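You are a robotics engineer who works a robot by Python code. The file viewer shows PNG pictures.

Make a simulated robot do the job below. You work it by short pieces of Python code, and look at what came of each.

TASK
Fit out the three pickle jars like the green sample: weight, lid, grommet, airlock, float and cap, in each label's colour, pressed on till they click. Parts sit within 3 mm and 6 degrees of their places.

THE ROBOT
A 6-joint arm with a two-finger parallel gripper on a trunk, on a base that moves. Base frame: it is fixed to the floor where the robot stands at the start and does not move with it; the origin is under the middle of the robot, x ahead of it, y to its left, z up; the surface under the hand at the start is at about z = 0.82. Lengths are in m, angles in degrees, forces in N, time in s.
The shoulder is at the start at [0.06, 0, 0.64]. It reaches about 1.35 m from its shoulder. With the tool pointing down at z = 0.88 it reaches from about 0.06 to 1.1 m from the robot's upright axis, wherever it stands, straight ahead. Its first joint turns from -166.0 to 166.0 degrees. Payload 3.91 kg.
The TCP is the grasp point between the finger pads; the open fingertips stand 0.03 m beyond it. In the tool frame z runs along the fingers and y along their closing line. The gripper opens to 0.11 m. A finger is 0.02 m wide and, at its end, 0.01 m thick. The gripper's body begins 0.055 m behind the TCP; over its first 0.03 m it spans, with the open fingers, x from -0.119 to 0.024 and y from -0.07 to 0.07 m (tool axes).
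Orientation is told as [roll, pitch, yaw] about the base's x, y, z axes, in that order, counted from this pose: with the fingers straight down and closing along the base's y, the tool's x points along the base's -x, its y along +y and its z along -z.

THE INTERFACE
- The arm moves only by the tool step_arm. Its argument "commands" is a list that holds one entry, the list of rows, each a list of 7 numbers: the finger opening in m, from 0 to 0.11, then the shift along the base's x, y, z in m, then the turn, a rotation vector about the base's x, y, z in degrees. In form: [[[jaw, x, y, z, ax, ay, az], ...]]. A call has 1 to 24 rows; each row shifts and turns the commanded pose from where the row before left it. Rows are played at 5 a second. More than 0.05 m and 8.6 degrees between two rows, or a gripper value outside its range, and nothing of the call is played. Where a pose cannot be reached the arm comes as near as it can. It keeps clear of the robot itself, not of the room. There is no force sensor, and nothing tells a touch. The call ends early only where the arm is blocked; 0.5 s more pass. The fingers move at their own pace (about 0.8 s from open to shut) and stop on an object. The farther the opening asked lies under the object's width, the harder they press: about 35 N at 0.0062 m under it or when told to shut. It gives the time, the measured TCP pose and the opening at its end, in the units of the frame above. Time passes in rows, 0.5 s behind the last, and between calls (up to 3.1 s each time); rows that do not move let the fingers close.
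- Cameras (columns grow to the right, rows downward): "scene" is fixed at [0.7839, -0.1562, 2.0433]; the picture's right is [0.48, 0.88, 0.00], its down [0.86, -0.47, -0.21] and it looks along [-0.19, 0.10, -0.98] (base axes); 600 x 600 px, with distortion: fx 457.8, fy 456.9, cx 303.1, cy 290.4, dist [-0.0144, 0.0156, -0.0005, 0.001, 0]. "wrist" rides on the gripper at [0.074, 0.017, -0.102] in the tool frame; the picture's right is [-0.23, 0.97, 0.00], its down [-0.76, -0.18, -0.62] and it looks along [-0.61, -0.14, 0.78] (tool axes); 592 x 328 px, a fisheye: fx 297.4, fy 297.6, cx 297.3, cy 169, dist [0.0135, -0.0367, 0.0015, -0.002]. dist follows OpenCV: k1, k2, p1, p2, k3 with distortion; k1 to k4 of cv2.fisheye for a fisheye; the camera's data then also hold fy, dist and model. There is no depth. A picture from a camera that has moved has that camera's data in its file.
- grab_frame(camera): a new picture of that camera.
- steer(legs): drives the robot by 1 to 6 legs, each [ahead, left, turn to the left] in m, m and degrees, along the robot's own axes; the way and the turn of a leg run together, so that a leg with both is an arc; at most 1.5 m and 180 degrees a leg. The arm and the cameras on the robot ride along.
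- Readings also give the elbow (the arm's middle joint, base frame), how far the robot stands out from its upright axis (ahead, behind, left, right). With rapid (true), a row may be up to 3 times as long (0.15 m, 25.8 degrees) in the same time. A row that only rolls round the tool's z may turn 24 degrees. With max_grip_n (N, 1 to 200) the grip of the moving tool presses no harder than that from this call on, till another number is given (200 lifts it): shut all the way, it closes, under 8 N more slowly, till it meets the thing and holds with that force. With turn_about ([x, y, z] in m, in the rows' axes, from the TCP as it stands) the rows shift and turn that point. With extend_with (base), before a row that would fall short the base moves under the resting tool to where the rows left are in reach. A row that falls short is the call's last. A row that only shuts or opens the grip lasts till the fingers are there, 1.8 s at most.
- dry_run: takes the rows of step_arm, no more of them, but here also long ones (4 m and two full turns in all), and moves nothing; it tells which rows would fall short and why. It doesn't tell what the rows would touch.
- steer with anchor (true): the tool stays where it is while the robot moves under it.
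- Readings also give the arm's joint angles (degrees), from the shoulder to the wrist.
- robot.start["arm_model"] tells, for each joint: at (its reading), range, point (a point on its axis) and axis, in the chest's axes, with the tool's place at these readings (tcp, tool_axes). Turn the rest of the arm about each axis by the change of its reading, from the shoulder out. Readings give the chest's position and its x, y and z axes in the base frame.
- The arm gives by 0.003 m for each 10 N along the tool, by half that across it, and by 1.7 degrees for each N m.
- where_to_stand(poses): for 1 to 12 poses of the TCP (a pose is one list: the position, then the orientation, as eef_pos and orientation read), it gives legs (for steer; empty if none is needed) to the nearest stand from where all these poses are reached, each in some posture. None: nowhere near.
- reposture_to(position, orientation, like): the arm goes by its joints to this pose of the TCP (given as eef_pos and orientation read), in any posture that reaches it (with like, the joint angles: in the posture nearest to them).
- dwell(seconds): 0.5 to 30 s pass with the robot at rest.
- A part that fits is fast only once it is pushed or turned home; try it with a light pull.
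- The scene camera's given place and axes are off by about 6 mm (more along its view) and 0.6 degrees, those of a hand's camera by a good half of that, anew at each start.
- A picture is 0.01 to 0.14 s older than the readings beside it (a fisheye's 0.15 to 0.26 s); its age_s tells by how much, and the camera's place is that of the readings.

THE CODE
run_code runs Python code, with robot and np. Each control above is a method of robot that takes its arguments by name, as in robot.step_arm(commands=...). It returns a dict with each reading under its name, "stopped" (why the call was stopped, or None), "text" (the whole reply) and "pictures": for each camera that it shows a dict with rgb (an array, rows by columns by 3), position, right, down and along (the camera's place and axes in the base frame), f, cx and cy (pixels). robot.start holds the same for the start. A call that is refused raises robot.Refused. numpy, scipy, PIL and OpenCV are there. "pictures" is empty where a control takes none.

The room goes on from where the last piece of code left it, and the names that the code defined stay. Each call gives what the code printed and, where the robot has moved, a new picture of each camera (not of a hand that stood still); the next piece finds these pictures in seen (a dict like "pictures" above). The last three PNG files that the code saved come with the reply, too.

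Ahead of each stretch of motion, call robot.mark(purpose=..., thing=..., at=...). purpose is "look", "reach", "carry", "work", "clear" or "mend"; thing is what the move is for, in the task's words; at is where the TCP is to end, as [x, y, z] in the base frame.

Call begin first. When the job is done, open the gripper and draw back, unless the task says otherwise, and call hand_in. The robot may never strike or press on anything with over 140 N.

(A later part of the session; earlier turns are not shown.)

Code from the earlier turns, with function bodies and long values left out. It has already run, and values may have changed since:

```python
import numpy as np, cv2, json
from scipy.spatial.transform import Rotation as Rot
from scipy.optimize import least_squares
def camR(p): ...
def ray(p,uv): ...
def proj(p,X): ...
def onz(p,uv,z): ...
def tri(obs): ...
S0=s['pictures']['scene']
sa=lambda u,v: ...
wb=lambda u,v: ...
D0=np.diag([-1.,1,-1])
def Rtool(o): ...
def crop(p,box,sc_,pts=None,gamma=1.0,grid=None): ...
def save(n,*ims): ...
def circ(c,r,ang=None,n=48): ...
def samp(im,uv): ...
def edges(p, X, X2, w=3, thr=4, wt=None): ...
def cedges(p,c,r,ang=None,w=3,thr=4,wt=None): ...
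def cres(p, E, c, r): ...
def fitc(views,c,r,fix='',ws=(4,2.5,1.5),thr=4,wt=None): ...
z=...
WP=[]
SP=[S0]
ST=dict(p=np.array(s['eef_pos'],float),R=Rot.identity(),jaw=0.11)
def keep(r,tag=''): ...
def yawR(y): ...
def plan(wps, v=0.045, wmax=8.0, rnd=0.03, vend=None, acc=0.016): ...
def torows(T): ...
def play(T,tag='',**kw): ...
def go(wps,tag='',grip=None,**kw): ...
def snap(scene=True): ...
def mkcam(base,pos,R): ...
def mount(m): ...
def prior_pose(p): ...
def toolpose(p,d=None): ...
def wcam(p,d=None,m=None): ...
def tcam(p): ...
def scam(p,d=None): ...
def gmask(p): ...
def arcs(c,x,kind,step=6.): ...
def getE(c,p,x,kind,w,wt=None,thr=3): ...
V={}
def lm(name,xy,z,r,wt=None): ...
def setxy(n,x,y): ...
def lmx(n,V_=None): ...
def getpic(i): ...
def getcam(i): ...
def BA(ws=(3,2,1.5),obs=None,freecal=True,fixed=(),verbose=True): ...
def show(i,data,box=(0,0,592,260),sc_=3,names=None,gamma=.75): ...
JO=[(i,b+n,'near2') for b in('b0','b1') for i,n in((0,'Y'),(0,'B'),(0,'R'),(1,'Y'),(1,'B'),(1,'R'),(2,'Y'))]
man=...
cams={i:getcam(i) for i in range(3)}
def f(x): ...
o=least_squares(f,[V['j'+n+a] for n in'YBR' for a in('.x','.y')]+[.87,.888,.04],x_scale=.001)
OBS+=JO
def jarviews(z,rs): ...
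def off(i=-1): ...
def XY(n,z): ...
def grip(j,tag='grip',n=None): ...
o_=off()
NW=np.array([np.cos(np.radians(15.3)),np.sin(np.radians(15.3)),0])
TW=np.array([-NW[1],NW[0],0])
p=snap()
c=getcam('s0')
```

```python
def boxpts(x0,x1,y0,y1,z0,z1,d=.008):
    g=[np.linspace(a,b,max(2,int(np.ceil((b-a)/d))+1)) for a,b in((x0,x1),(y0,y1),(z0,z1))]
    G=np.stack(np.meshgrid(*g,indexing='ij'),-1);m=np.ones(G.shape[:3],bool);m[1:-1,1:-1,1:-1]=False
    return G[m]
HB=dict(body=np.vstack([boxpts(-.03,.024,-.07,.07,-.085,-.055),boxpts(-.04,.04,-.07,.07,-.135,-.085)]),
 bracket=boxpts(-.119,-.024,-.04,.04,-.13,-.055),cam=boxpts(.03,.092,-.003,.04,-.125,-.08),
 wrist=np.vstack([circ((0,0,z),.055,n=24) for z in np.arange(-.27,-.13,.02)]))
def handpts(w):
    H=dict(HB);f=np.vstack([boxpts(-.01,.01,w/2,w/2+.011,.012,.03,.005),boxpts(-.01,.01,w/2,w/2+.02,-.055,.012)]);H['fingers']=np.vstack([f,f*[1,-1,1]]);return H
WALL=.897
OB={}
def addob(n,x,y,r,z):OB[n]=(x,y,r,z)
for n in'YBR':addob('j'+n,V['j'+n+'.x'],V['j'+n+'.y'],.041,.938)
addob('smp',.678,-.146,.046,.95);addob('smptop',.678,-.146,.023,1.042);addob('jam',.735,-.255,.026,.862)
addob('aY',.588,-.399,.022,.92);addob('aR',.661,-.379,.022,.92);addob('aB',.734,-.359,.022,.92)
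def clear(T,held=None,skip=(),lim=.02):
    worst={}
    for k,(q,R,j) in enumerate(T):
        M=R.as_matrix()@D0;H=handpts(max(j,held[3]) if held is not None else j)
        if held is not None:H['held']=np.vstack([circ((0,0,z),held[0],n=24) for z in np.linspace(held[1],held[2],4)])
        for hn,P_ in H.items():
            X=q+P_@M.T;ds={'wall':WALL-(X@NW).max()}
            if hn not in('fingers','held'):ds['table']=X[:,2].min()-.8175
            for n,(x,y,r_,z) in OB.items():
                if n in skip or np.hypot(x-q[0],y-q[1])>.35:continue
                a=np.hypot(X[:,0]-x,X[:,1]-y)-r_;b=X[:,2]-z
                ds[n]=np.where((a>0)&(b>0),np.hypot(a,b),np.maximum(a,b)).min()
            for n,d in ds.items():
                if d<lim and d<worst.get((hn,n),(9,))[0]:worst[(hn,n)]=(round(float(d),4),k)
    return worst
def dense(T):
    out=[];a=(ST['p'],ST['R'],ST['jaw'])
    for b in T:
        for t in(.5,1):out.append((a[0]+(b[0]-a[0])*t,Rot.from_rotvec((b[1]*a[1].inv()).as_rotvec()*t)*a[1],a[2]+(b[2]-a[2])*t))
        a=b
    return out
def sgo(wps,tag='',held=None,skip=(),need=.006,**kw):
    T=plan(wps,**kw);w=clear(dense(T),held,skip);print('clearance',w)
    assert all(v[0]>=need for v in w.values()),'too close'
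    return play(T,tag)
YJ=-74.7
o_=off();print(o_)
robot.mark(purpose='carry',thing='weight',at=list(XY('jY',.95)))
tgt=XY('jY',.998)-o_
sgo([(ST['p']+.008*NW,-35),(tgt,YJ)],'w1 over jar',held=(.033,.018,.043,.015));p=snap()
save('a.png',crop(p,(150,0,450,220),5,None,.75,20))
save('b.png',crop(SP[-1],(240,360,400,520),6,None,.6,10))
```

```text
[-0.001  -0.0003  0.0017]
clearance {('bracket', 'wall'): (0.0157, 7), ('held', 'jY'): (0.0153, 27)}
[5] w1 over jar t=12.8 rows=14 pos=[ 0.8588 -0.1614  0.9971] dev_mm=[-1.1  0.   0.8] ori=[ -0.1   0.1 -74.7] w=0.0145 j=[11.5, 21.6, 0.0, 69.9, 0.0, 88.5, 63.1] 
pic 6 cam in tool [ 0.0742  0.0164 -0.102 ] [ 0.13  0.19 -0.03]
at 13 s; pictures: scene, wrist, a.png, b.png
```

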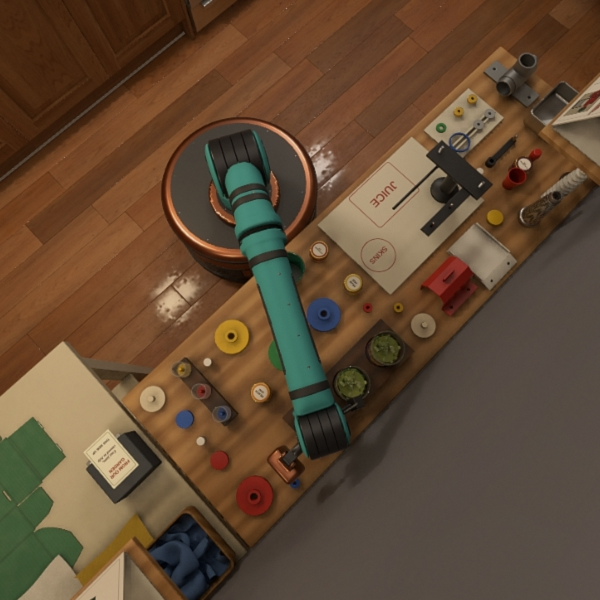

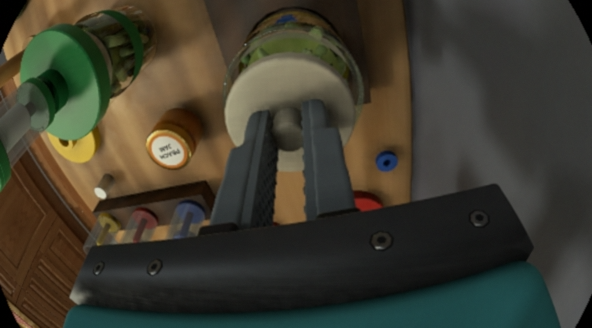

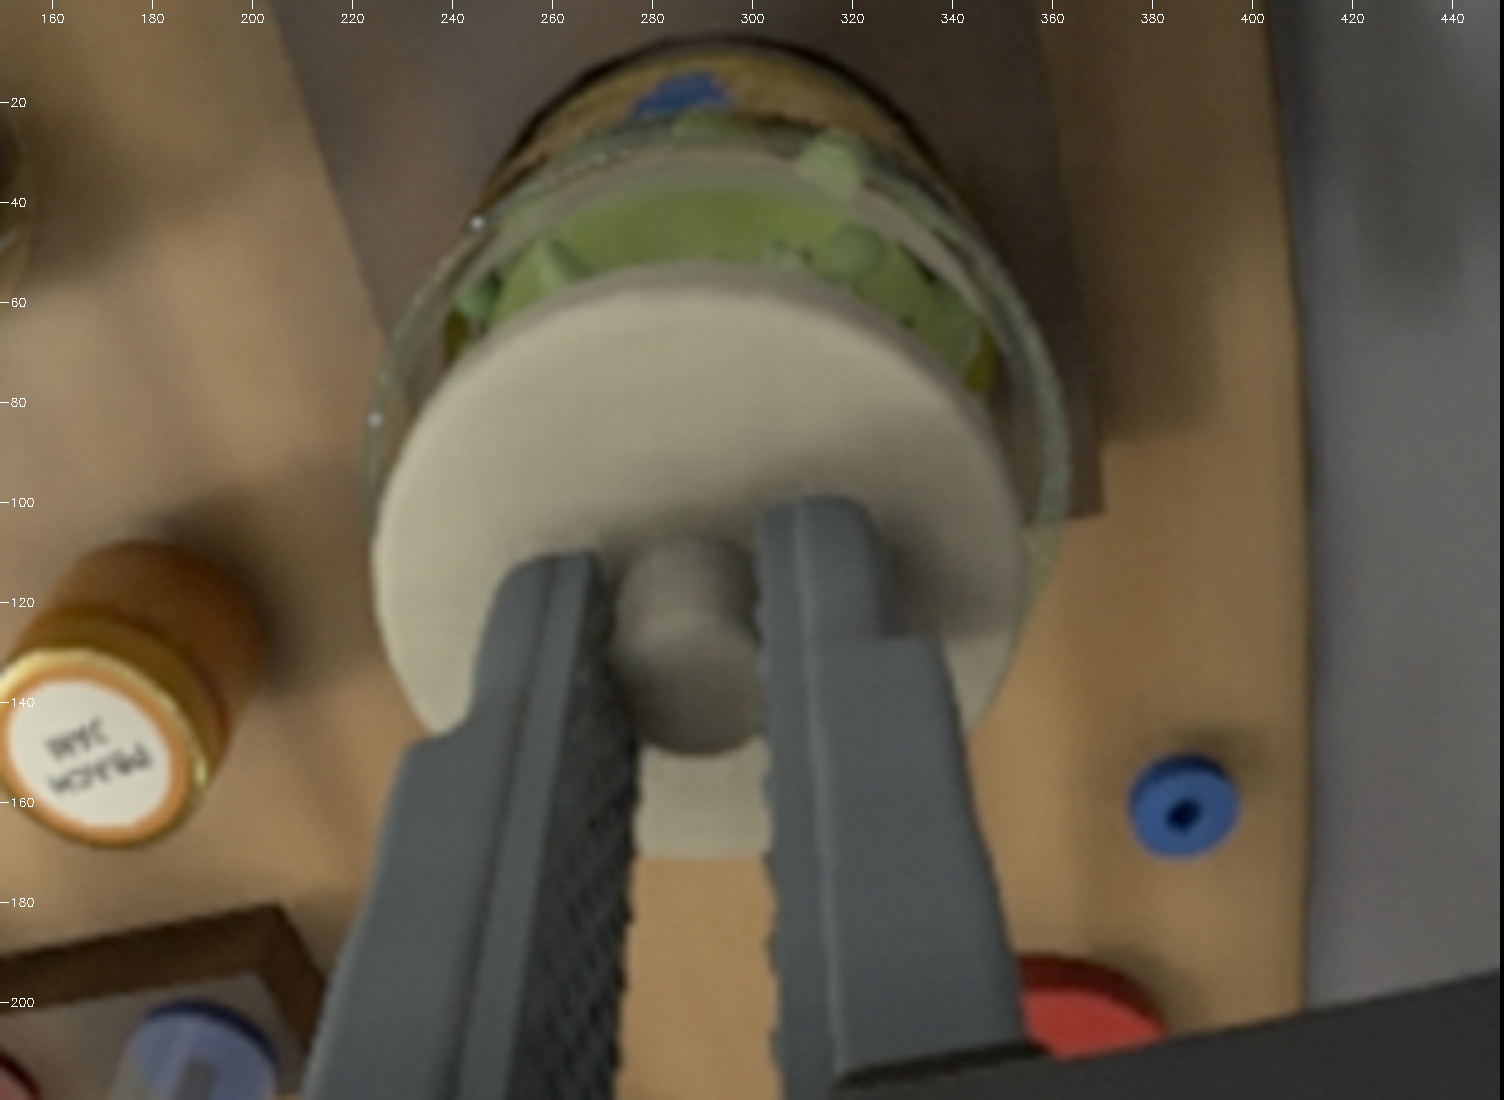

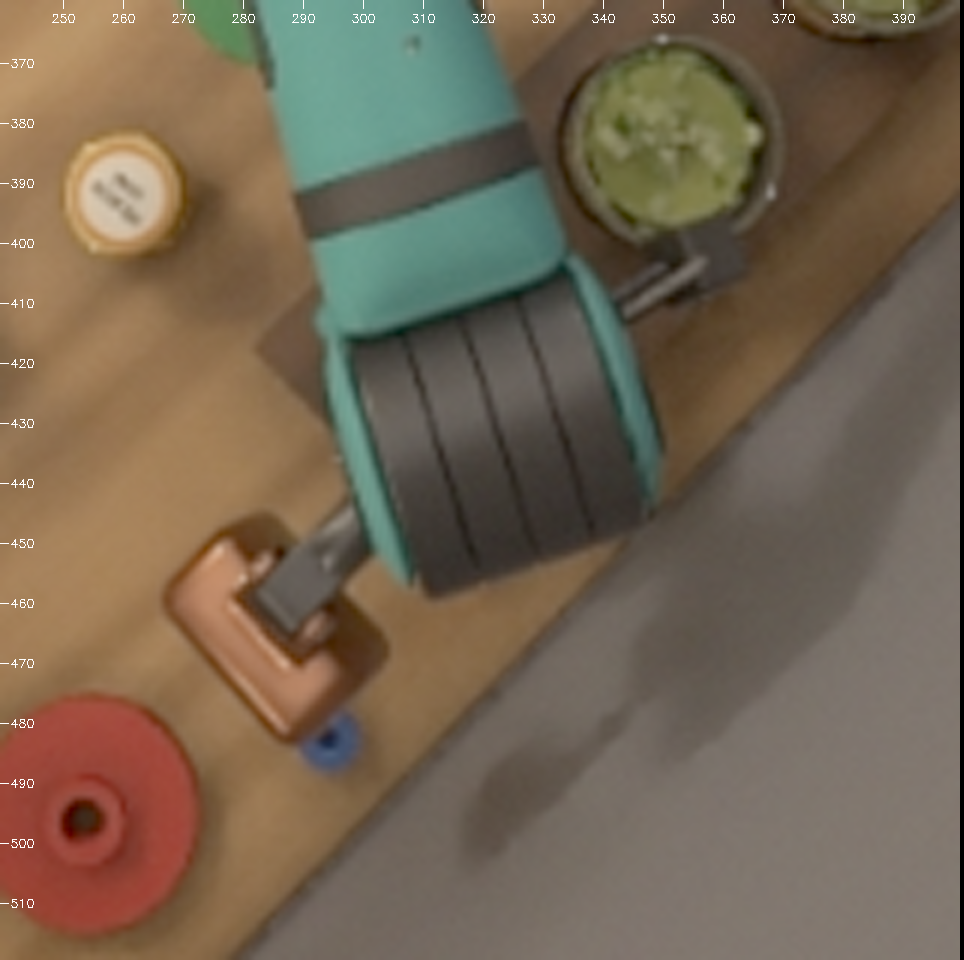

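```python
V.update(zj=.937,rj=.040,zp=.905,rp=.033)
for n in'YBR':lm('r'+n,'j'+n,'zj','rj');lm('p'+n,'j'+n,'zp','rp')
print('pickle',tri([(getcam(0),(320.5,178)),(getcam(1),(424,121.5))]),tri([(getcam(1),(525,97)),(getcam(0),(408.5,143)),(getcam(5),(450,84))]))
OBS+=[(6,'gB','far'),(5,'gB','far'),(4,'gB','far'),(5,'lR','far'),(4,'lR','far'),(5,'cR','far'),(4,'cR','far'),(5,'f2','all'),(4,'f2','all'),(6,'f1','all'),(6,'lY','far'),('s1','lB','far'),('s6','lY','far'),(5,'b0B','near2'),(5,'b0R','near2'),(3,'w1k','far')]
OBS=[o for o in OBS if o[0]!=3]
V['lY.x']-=.003;V['lY.y']+=.003
data=BA(ws=(3,2,1.5))
def ov(i,cs,box,sc_=5,gamma=.7,cam=None):
    c=getcam(i) if cam is None else cam
    return crop(getpic(i),box,sc_,[np.vstack([proj(c,circ(q[:3],q[3],n=40)) for q in np.array(g).reshape(-1,4)]) for g in cs],gamma,20)
save('a.png',ov(6,[lmx('rY'),lmx('pY'),lmx('gB')],(150,0,450,220)))
save('b.png',crop(WP[6],(0,0,180,260),6,None,.55,20))
save('c.png',ov(5,[[lmx('r'+n) for n in'YBR'],[lmx('p'+n) for n in'YBR']],(300,0,592,200),6))
```

```text
pickle (array([ 0.8575, -0.1632,  0.9026]), [array([0., 0.]), array([-0., -0.])]) (array([ 0.8252, -0.048 ,  0.904 ]), [array([ 0.4, -0.8]), array([-1.1, -1. ]), array([0.9, 3. ])])
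cB.x=0.6990(0.8)  cB.y=-0.4570(1.0)  cR.x=0.8316(0.8)  cR.y=-0.4245(0.8)  f1.x=0.6010(0.8)  f1.y=-0.3369(0.8)  f2.x=0.7675(0.8)  f2.y=-0.4399(0.9)  gB.x=0.9701(0.8)  gB.y=-0.2846(0.6)  gY.x=0.7183(1.1)  gY.y=0.1738(1.3)  jB.x=0.8268(0.7)  jB.y=-0.0455(0.6)  jR.x=0.7950(0.9)  jR.y=0.0709(0.9)  jY.x=0.8588(0.6)  jY.y=-0.1620(0.4)  lB.x=0.6359(0.9)  lB.y=-0.0110(0.9)  lR.x=0.9473(0.9)  lR.y=-0.3854(0.8)  lY.x=0.5696(0.9)  lY.y=-0.2528(0.8)  rb=0.0405(0.2)  rc=0.0221(0.1)  rf=0.0100(0.1)  rg=0.0124(0.1)  rk=0.0074(0.1)  rl=0.0449(0.2)  rw=0.0327(0.1)  w1.x=0.8325(0.6)  w1.y=-0.2948(0.5)  w2.x=0.6134(1.0)  w2.y=-0.5062(1.3)  w3.x=0.7918(1.2)  w3.y=0.2075(1.4)  zT=0.8184(1.1)  zb0=0.8651(1.0)  zb1=0.8822(1.0)  zc=0.8294(1.1)  zf=0.8485(1.1)  zg=0.8322(1.1)  zk=0.8435(1.1)  zl=0.8328(1.1)  zw=0.8286(1.1)
m [-0.0039  0.003   0.0035 -0.1814 -0.0549  0.1095] [0.0005 0.0003 0.0008 0.086  0.0983 0.1365] sc [ 0.0009 -0.005  -0.0019  0.3485  0.127  -0.4715]
0 [-0.0004  0.0004  0.0001 -0.0111 -0.0918 -0.1538]; 1 [ 0.0004 -0.0002 -0.0004  0.029   0.0096 -0.0824]; 2 [ 0.0004 -0.0003  0.0013  0.1005 -0.0279 -0.0077]; 4 [-0.0006 -0.0012  0.0001 -0.2575  0.1839  0.0503]; 5 [-0.0001  0.0014 -0.0008  0.0896 -0.078   0.0474]; 6 [ 0.0004 -0.     -0.0004  0.0022 -0.0139  0.1654]; 
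bad: [(0, 'w1k', 0.49)]
at 13 s; pictures: a.png, b.png, c.png
```

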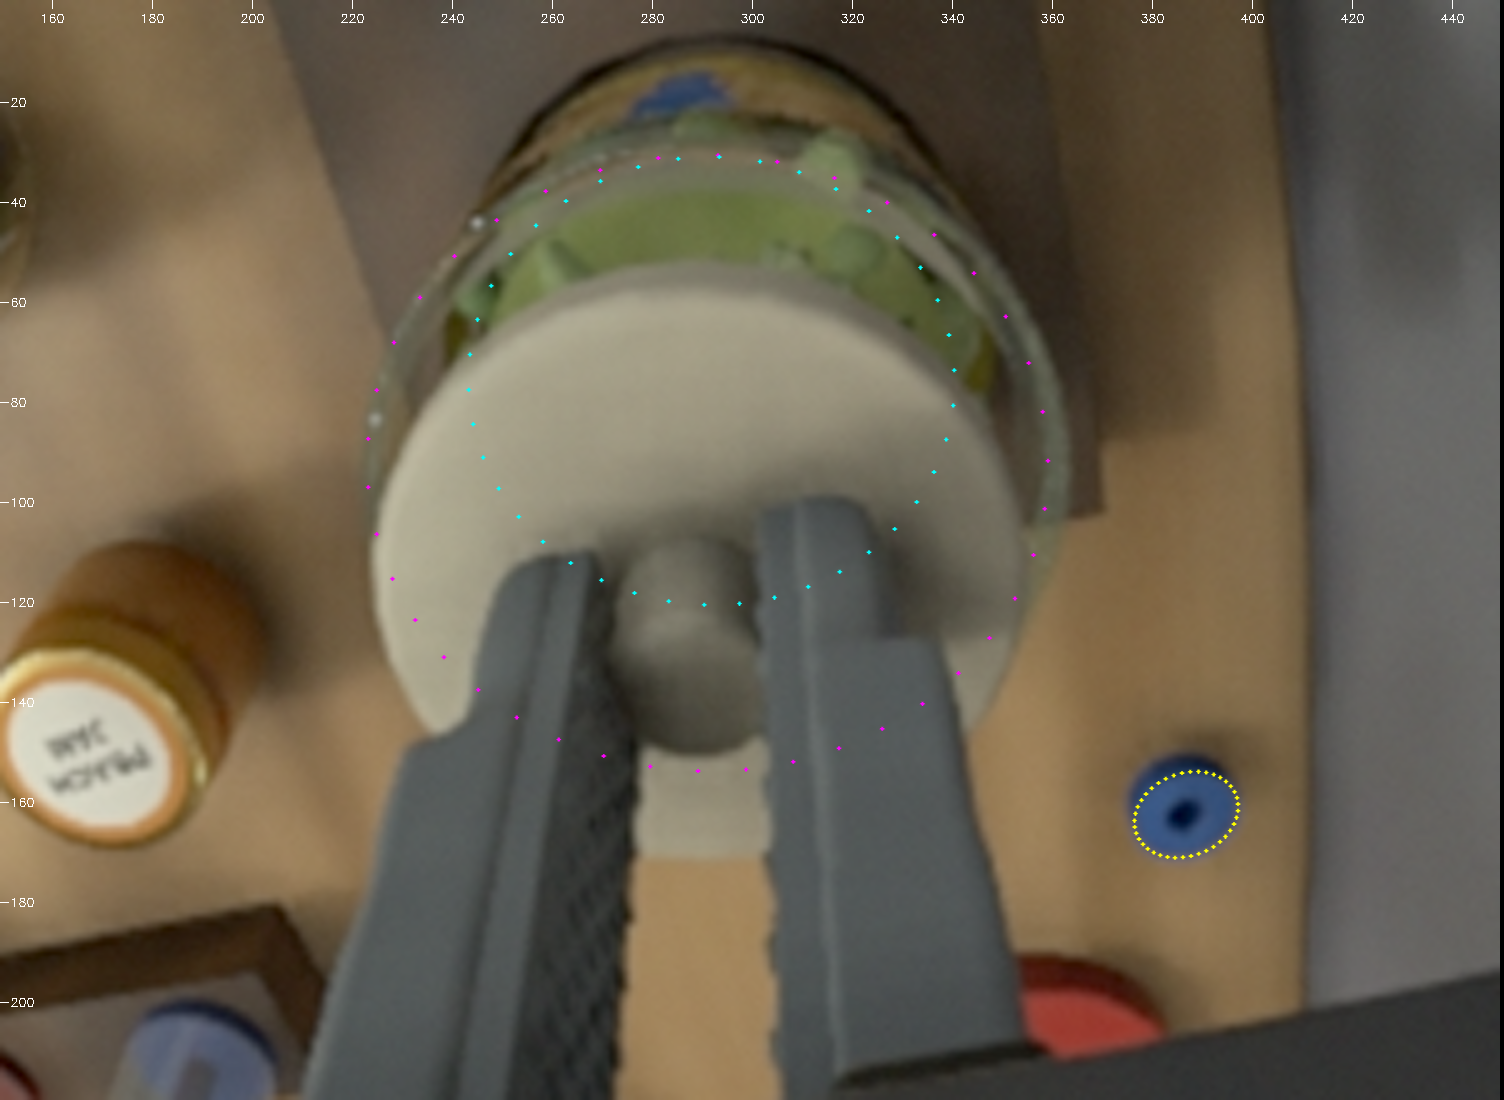

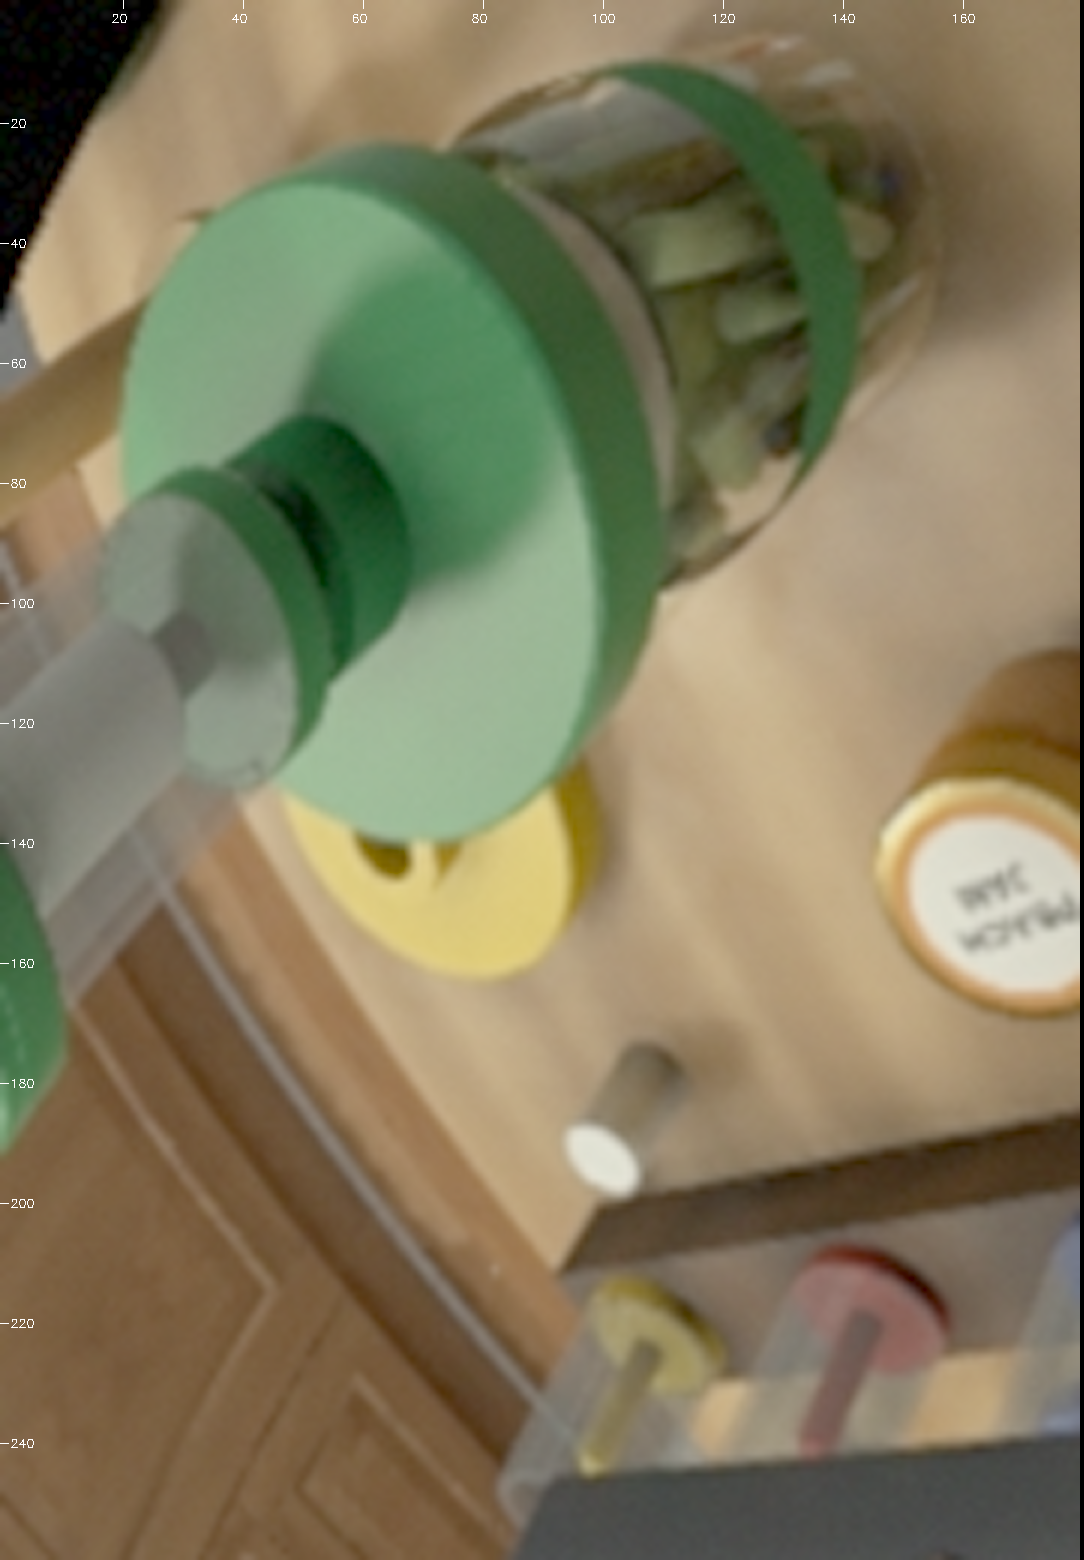

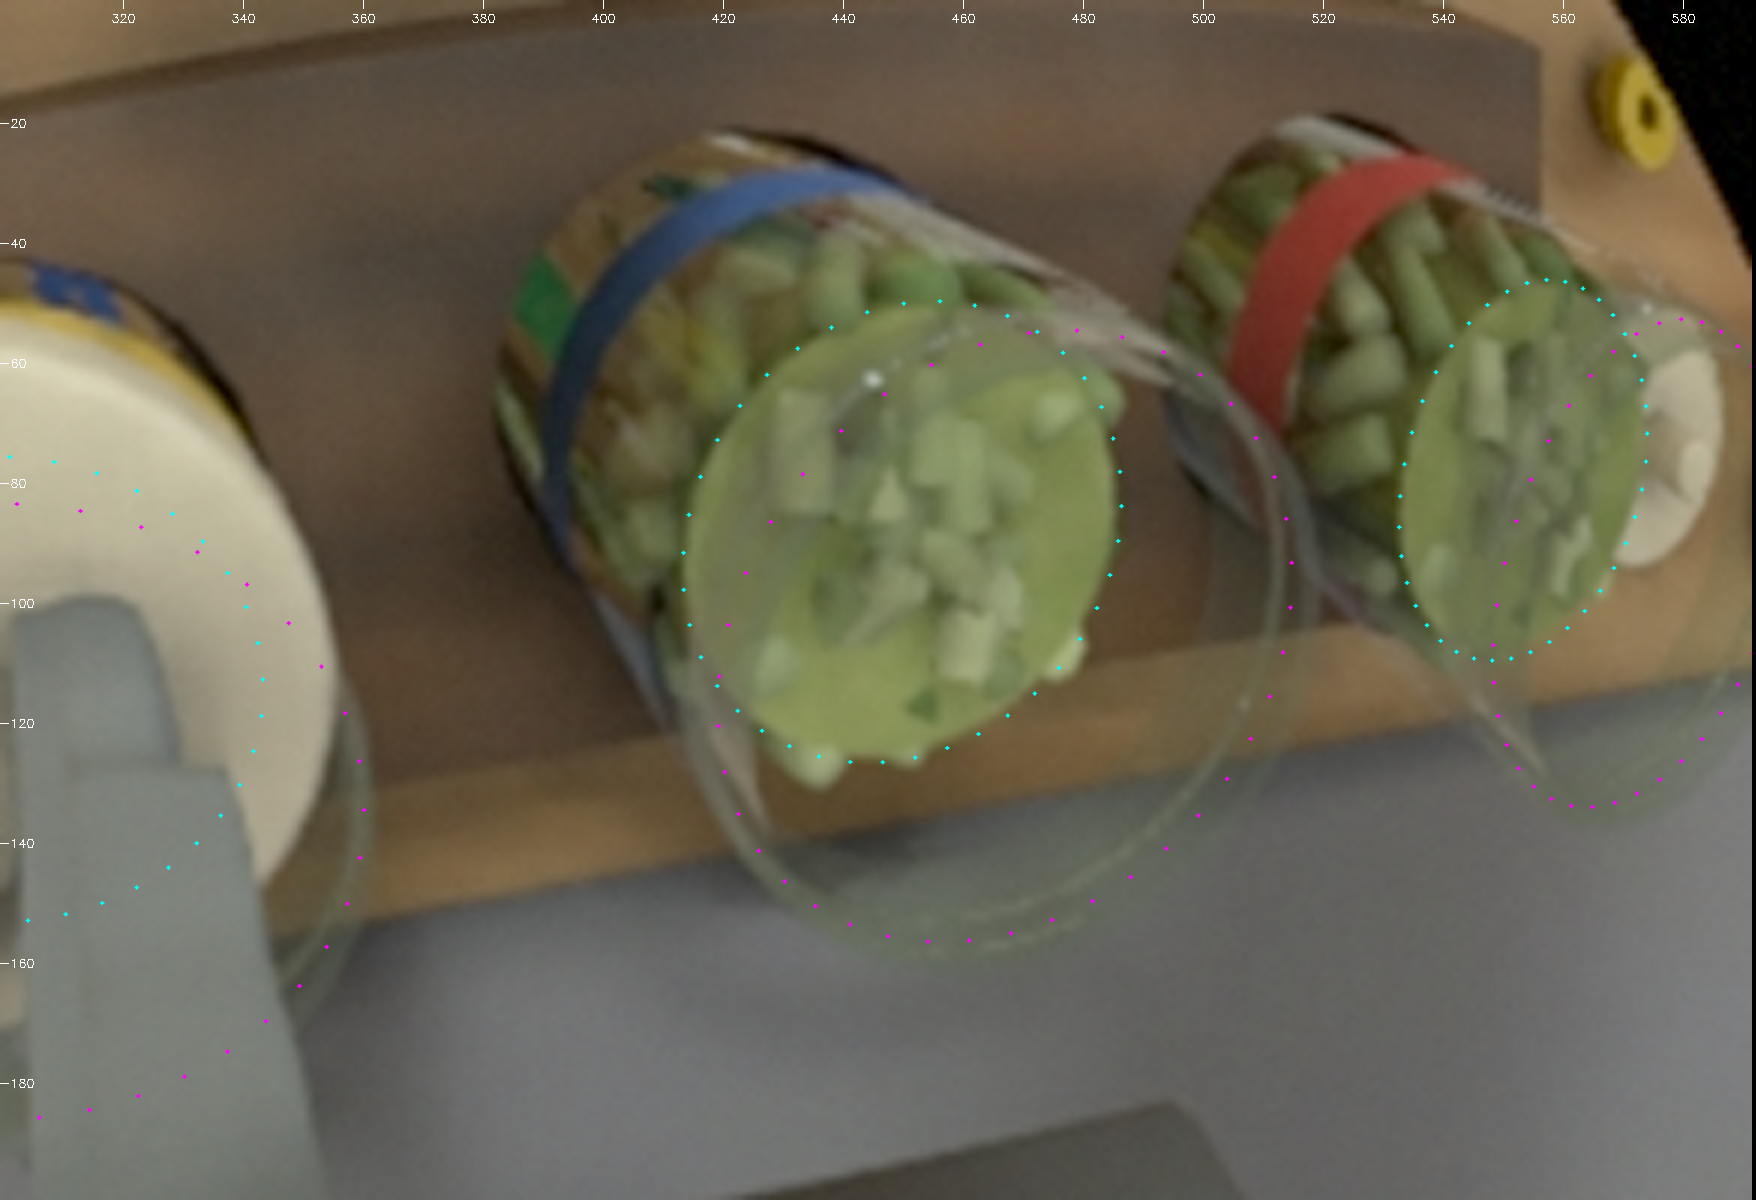

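```python
V['rj']=.0418
V['smp.x']=.678;V['smp.y']=-.146
X,_=tri([(getcam(0),(306,57)),(getcam(6),(60,85)),(getcam('s1'),(287,351.5))]);print(X,_)
setxy('smp',X[0],X[1]);V['zsl']=X[2]
V['zsc']=1.036
o1=[(0,'sl',np.r_[-180:-40:6,40:180:6]),(6,'sl',np.r_[-180:-60:6,60:180:6]),('s1','sl','all'),('s2','sl','all')]
RO=[(5,'rB',np.r_[-110:110:5]),(5,'rR',np.r_[-110:110:5]),(6,'rY',np.r_[60:130:3,-130:-60:3]),(4,'rY',np.r_[60:130:3,-130:-60:3]),(5,'pB','all'),(5,'pR','all'),(1,'pY','all'),(1,'pB','all'),(0,'pY','all'),(0,'pR','all'),(4,'pB','all')]
data=BA(ws=(3,2,1.5),obs=OBS+o1+RO);OBS+=o1+RO
print(fitc([(getcam(0),np.r_[-100:100:5])],XY('smp',1.036),V['rc'],'xyr')[0])
def heldfit(i,cs,x0,free='xyz',ws=(5,3,1.5)):
    # cs: list of (dz down from the reference, r, arcs, wt); returns the reference point in the tool frame
    p=WP[i];c=tcam(p);x=np.array(x0,float);fr=[k for k in range(3) if 'xyz'[k] in free]
    for w in ws:
        Es=[getE(c,p,np.r_[x+[0,0,dz],r_],k,w,wt) for dz,r_,k,wt in cs]
        def f(y):
            z=x.copy();z[fr]=y;return np.concatenate([cres(c,E,z+[0,0,q[0]],q[1]) for q,E in zip(cs,Es) if len(E)])
        o=least_squares(f,x[fr],loss='cauchy',f_scale=.4,x_scale=.001);x[fr]=o.x
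    return x,Es,np.median(np.abs(o.fun))
WCS=[(0,V['rw'],np.r_[-100:-50:4,50:100:4,-8:9:2],None),(V['zw']-V['zT'],V['rw'],'near',None)]
for i in(3,4,5,6):
    x,Es,e=heldfit(i,WCS,(0,0,.0335));print(i,x,e,toolpose(WP[i])[0])
cx_,cy_=V['smp.x'],V['smp.y'];z=V['zsl']
cs=[[cx_,cy_,z,.045],[cx_,cy_,z-.0145,.045]],[[cx_,cy_,z,.0145],[cx_,cy_,z+.016,.0145]],[[cx_,cy_,z+.025,.0185],[cx_,cy_,z+.03,.0185]],[[cx_,cy_,z+.045,.01]],[[cx_,cy_,1.036,.022],[cx_,cy_,1.025,.022]]
save('b.png',ov(6,cs,(0,0,180,220),6,.55))
```

```text
[ 0.6881 -0.1462  0.9328] [array([ 0. , -1.3]), array([-1.3, -0.4]), array([0. , 0.9])]
Traceback (most recent call last):
  File "code18", line 9, in <module>
    data=BA(ws=(3,2,1.5),obs=OBS+o1+RO);OBS+=o1+RO
  File "code9", line 51, in BA
    data=[(i,n,getE(getcam(i),getpic(i),lmx(n),k,min(w,2) if isinstance(i,str) else w,LM[n]['wt'])) for i,n,k in obs]
               ~~~~^^^^^^^^^^^^^^^^^^^^^^^^^^^^^^^^^^^^^^^^^^^^^^^^^^^^^^^^^^^^^^^^^^^^^^^^^^^^^^^
  File "code9", line 37, in getE
    E=cedges(c,x[:3],x[3],arcs(c,x,kind),w,thr,wt)
                          ~~~~^^^^^^^^^^
  File "code9", line 30, in arcs
    if kind=='all':return np.arange(0,360,step)
       ^^^^^^^^^^^
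ValueError: The truth value of an array with more than one element is ambiguous. Use a.any() or a.all()
at 13 s; pictures: none, as the robot has not moved
```

```python
_arcs=arcs
def arcs(c,x,kind,step=6.):
    return _arcs(c,x,kind if isinstance(kind,str) else list(kind),step)
data=BA(ws=(3,2,1.5),obs=OBS+o1+RO);OBS+=o1+RO
print(fitc([(getcam(0),np.r_[-100:100:5])],XY('smp',1.02),V['rc'],'xyr')[0])
def heldfit(i,cs,x0,free='xyz',ws=(5,3,1.5)):
    # cs: list of (dz down from the reference, r, arcs, wt); returns the reference point in the tool frame
    p=WP[i];c=tcam(p);x=np.array(x0,float);fr=[k for k in range(3) if 'xyz'[k] in free]
    for w in ws:
        Es=[getE(c,p,np.r_[x+[0,0,dz],r_],k,w,wt) for dz,r_,k,wt in cs]
        def f(y):
            z=x.copy();z[fr]=y;return np.concatenate([cres(c,E,z+[0,0,q[0]],q[1]) for q,E in zip(cs,Es) if len(E)])
        o=least_squares(f,x[fr],loss='cauchy',f_scale=.4,x_scale=.001);x[fr]=o.x
    return x,Es,np.median(np.abs(o.fun))
WCS=[(0,V['rw'],np.r_[-100:-50:4,50:100:4,-8:9:2],None),(V['zw']-V['zT'],V['rw'],'near',None)]
for i in(3,4,5,6):
    x,Es,e=heldfit(i,WCS,(0,0,.0335));print(i,x,e,toolpose(WP[i])[0])
cx_,cy_=V['smp.x'],V['smp.y'];z=V['zsl']
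cs=[[cx_,cy_,z,.045],[cx_,cy_,z-.0145,.045]],[[cx_,cy_,z,.0145],[cx_,cy_,z+.016,.0145]],[[cx_,cy_,z+.025,.0185],[cx_,cy_,z+.03,.0185]],[[cx_,cy_,z+.045,.01]],[[cx_,cy_,1.02,.022],[cx_,cy_,1.009,.022]]
save('b.png',ov(6,cs,(0,0,180,220),6,.55))
```

```text
cB.x=0.6992(0.8)  cB.y=-0.4572(1.0)  cR.x=0.8318(0.7)  cR.y=-0.4249(0.8)  f1.x=0.6012(0.8)  f1.y=-0.3370(0.8)  f2.x=0.7676(0.8)  f2.y=-0.4402(0.8)  gB.x=0.9703(0.8)  gB.y=-0.2849(0.6)  gY.x=0.7184(1.1)  gY.y=0.1731(1.2)  jB.x=0.8273(0.6)  jB.y=-0.0457(0.6)  jR.x=0.7953(0.8)  jR.y=0.0708(0.8)  jY.x=0.8592(0.5)  jY.y=-0.1622(0.4)  lB.x=0.6362(0.9)  lB.y=-0.0116(0.9)  lR.x=0.9476(0.9)  lR.y=-0.3859(0.7)  lY.x=0.5698(0.9)  lY.y=-0.2528(0.8)  rb=0.0405(0.2)  rc=0.0222(0.1)  rf=0.0100(0.1)  rg=0.0124(0.1)  rj=0.0415(0.1)  rk=0.0074(0.1)  rl=0.0450(0.1)  rp=0.0322(0.1)  rw=0.0327(0.1)  smp.x=0.6868(0.6)  smp.y=-0.1461(0.5)  w1.x=0.8327(0.6)  w1.y=-0.2951(0.5)  w2.x=0.6136(1.0)  w2.y=-0.5064(1.2)  w3.x=0.7918(1.1)  w3.y=0.2068(1.3)  zT=0.8182(1.1)  zb0=0.8645(0.9)  zb1=0.8816(0.9)  zc=0.8291(1.0)  zf=0.8483(1.0)  zg=0.8320(1.0)  zj=0.9389(0.9)  zk=0.8432(1.0)  zl=0.8323(1.0)  zp=0.9038(0.9)  zsl=0.9393(0.9)  zw=0.8283(1.0)
m [-0.0041  0.003   0.0038 -0.1569 -0.0495  0.1328] [0.0005 0.0003 0.0008 0.0733 0.0834 0.1339] sc [-0.0074 -0.0013 -0.0023  0.1674 -0.2678 -0.4527]
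0 [-0.0004  0.0003 -0.     -0.0236 -0.1098 -0.145 ]; 1 [ 0.0004 -0.0003 -0.0003  0.0149  0.002  -0.0777]; 2 [ 0.0004 -0.0005  0.0013  0.0543 -0.02   -0.0279]; 4 [ 0.0001 -0.0013 -0.0003 -0.3255  0.2384 -0.028 ]; 5 [-0.0001  0.0015 -0.0008  0.0374 -0.0891  0.0405]; 6 [-0.0003  0.0004  0.0002 -0.0196 -0.1814  0.2449]; 
bad: [(0, 'w1k', 0.39), (6, 'sl', 0.35), ('s1', 'sl', 0.36), (5, 'rB', 0.54), (5, 'rR', 0.72), (4, 'rY', 0.47)]
[ 0.6868 -0.1461  1.0266  0.0222]
3 [-0.0004 -0.0002  0.0321] 0.13156100349852135 [ 0.8319 -0.2936  0.8615]
4 [-0.0001 -0.0001  0.0318] 0.25186726591233494 [ 0.8548 -0.1659  1.0028]
5 [0.0002 0.0001 0.0315] 0.15221765432623108 [ 0.8254 -0.1685  1.0022]
6 [-0.0002 -0.0003  0.0319] 0.13572650180713394 [ 0.8581 -0.161   0.9972]
at 13 s; pictures: b.png
```

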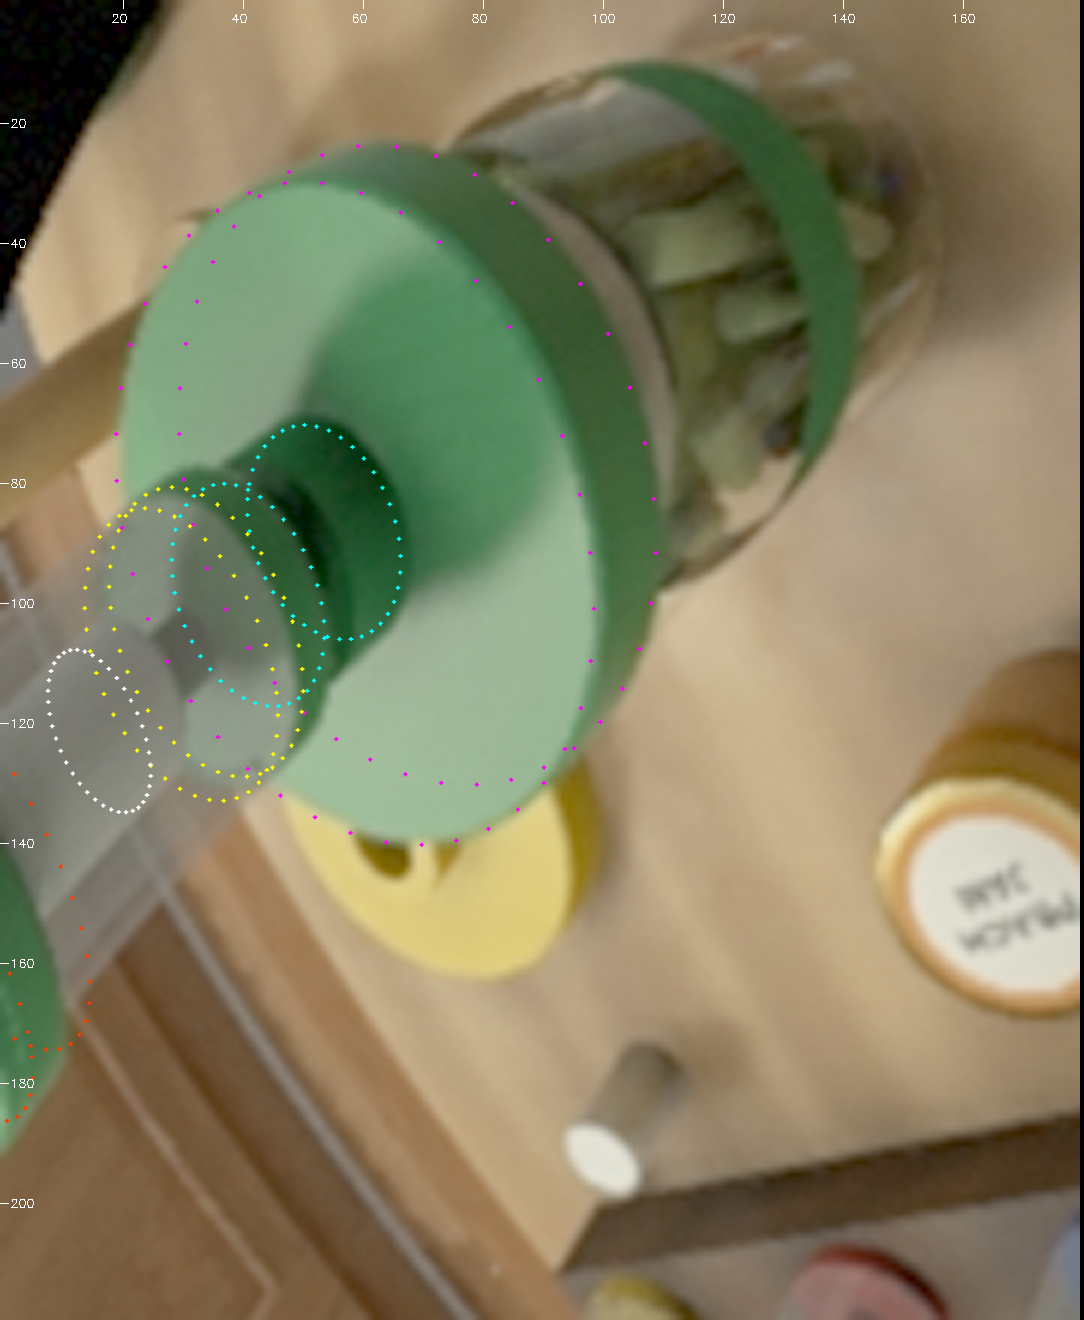

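```python
save('a.png',crop(WP[0],(0,0,200,220),5,None,.7,10),crop(S0,(70,340,240,520),5,None,.7,10))
save('b.png',crop(WP[1],(0,0,120,140),6,None,.6,10),crop(SP[1],(250,230,350,350),8,None,.7,10))
```

```text
at 13 s; pictures: a.png, b.png
```

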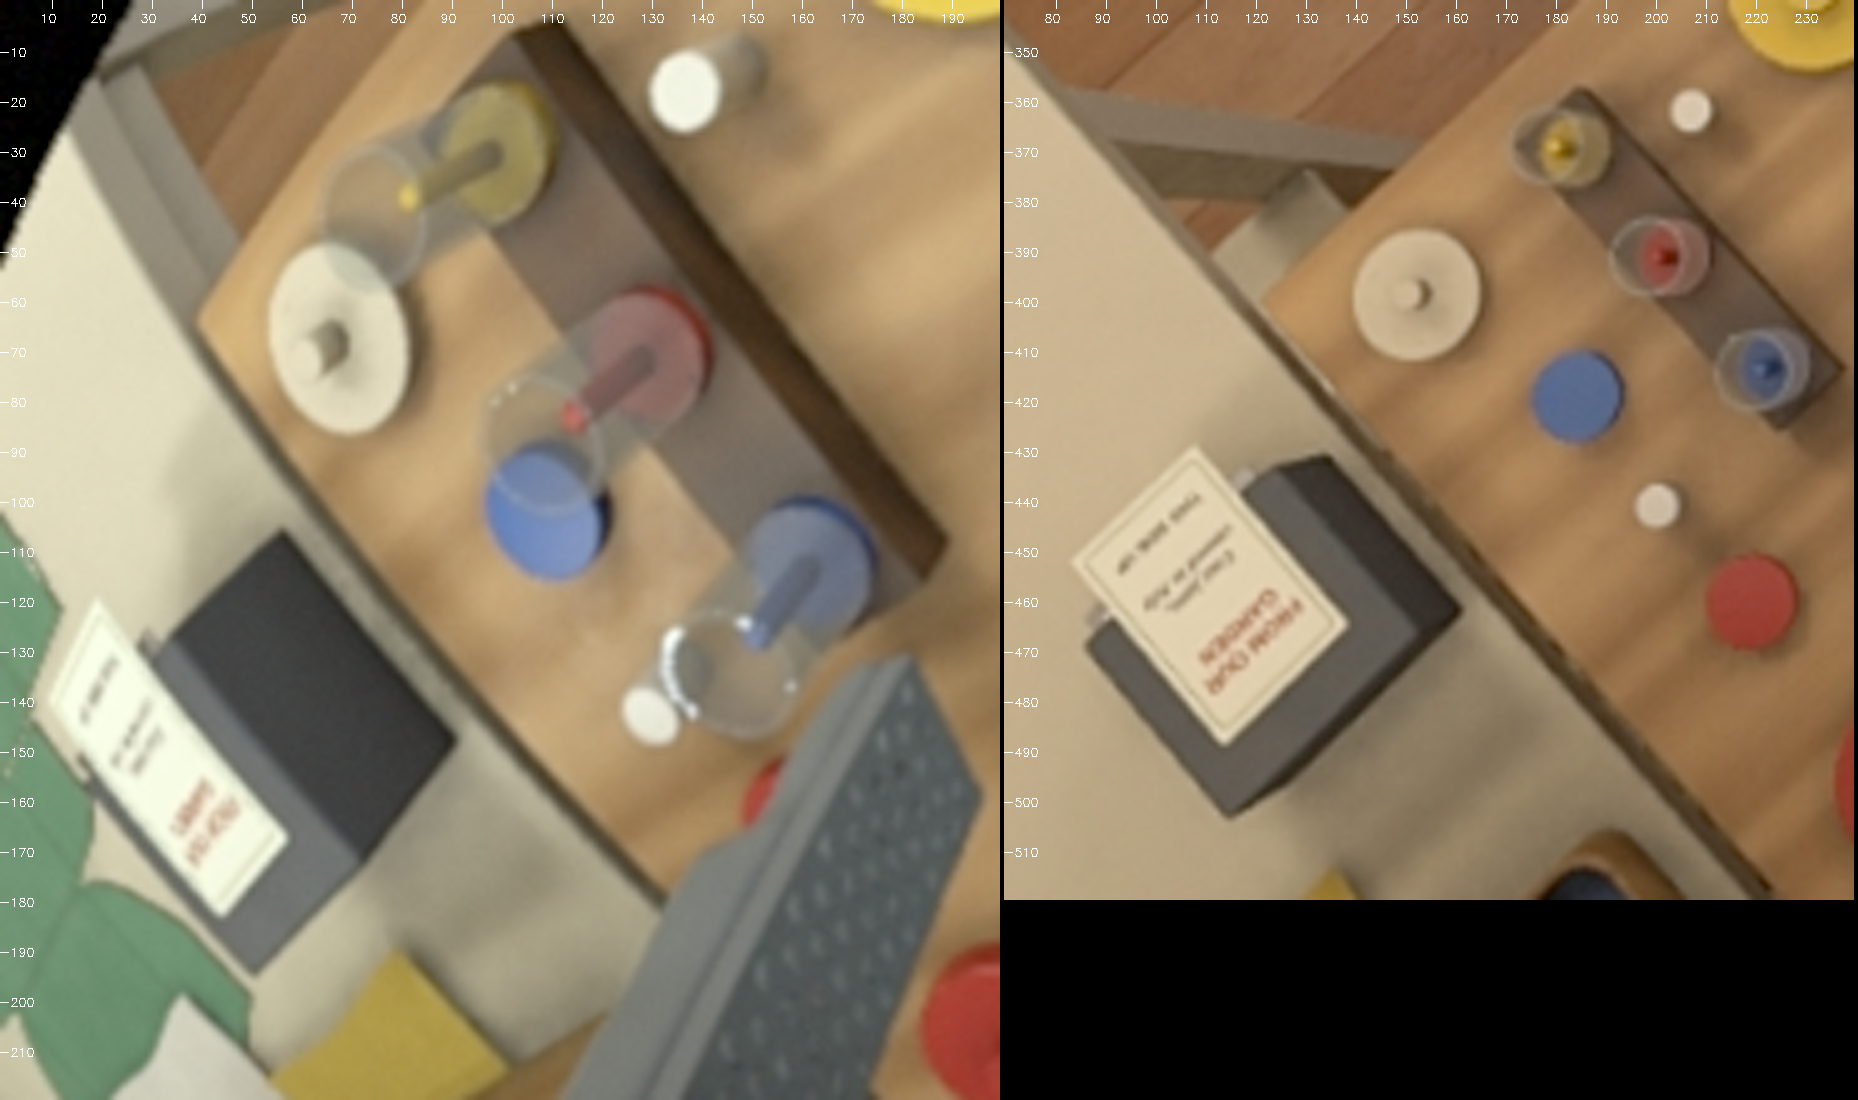

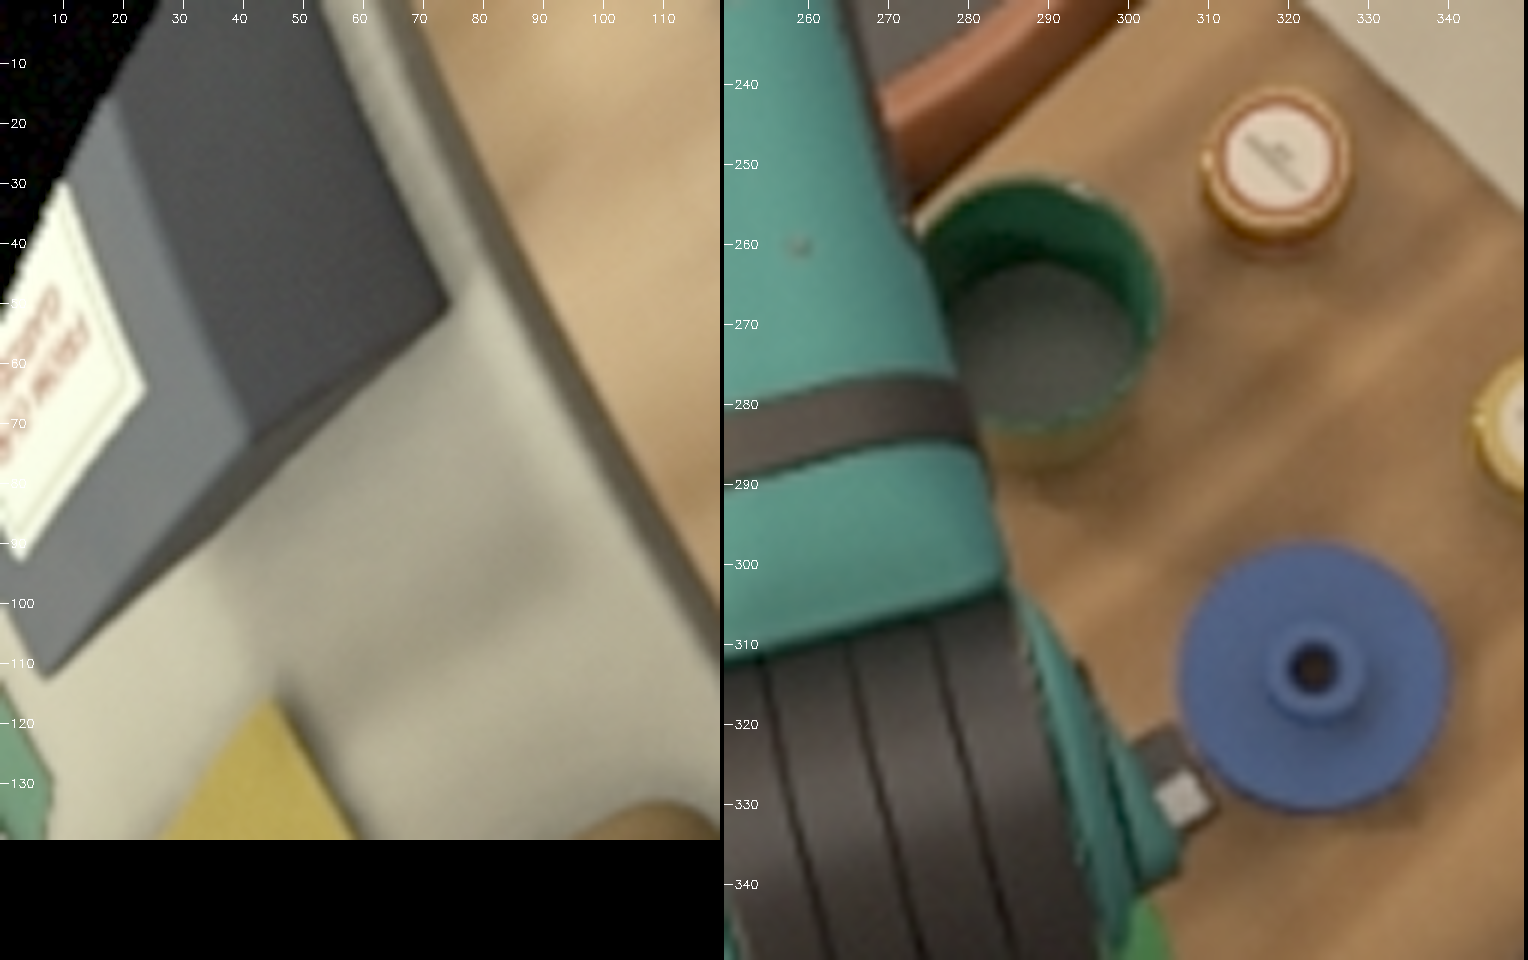

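```python
OBS=[o for o in OBS if not(o[0]=='s1' and o[1]=='sl')]+[('s3','sl','all')]
c0,cs_=getcam(0),getcam('s0')
for k,a,b in[('card1',(19,119),(108,429)),('card2',(57,167),(138,464)),('boxtop1',(33,127),(125,433)),('boxtop2',(72,172),(152,467)),('boxbot',(91,148),(161,461.5)),('aYrim',(74,43),(178.5,368.7)),('aRrim',(108,88.5),(198.7,391)),('aBrim',(146.5,134.5),(219.3,414)),('aYtube',(81,39),(180,369)),('aRtube',(114,83),(200.7,391)),('aBtube',(151,126.5),(221,413.5))]:
    print(k,*tri([(c0,a),(cs_,b)]))
```

```text
card1 [ 0.6352 -0.6119  0.8932] [array([0.1, 0.1]), array([-0.1, -0.1])]
card2 [ 0.7444 -0.5817  0.8944] [array([-0.3, -0.2]), array([0.3, 0.2])]
boxtop1 [ 0.6628 -0.5797  0.8946] [array([0.5, 0.5]), array([-0.4, -0.4])]
boxtop2 [ 0.7659 -0.5577  0.8893] [array([0., 0.]), array([-0.,  0.])]
boxbot [ 0.7649 -0.5552  0.822 ] [array([-0.3, -0.2]), array([0.2, 0.1])]
aYrim [ 0.5909 -0.3966  0.9084] [array([0.2, 0.2]), array([-0.1, -0.1])]
aRrim [ 0.663  -0.3775  0.9074] [array([-0., -0.]), array([0., 0.])]
aBrim [ 0.7361 -0.3579  0.907 ] [array([-0.7, -0.3]), array([0.4, 0.2])]
aYtube [ 0.5908 -0.397   0.8928] [array([0.2, 0.3]), array([-0.1, -0.1])]
aRtube [ 0.6632 -0.3763  0.8928] [array([0.4, 0.3]), array([-0.3, -0.2])]
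aBtube [ 0.7356 -0.3576  0.8896] [array([0.1, 0. ]), array([-0.,  0.])]
at 13 s; pictures: none, as the robot has not moved
```

```python
for n,xy in dict(aY=(.5908,-.3968),aR=(.6631,-.377),aB=(.7358,-.3577)).items():setxy(n,*xy);addob(n,*xy,.021,.909)
addob('box1',.69,-.62,.06,.897);addob('box2',.745,-.61,.06,.897);addob('smp',.687,-.146,.046,.94);addob('smptop',.687,-.146,.023,1.028)
o_=np.mean([off(i) for i in(5,6)],0);print(o_)
robot.mark(purpose='carry',thing='weight',at=list(XY('jY',.945)))
go([(XY('jY',.9445)-off(6),)],'w1 set',v=.025,vend=.004);p=snap()
x,Es,e=heldfit(-1,WCS,(0,0,.032));print(x,e)
save('a.png',ov(len(WP)-1,[lmx('rY'),lmx('gB')],(150,0,450,220)))
```

```text
[-0.0015  0.0008  0.0009]
[6] w1 set t=14.0 rows=4 pos=[ 0.8594 -0.1638  0.9484] dev_mm=[-1.6 -1.2  4.8] ori=[  0.    0.1 -74.7] w=0.0145 j=[11.5, 21.6, 0.0, 74.9, 0.1, 83.4, 63.0] 
pic 7 cam in tool [ 0.0761  0.0177 -0.1023] [ 0.15  0.24 -0.01]
[0.0001 0.     0.0314] 0.16486225353682366
at 14 s; pictures: scene, wrist, a.png
```

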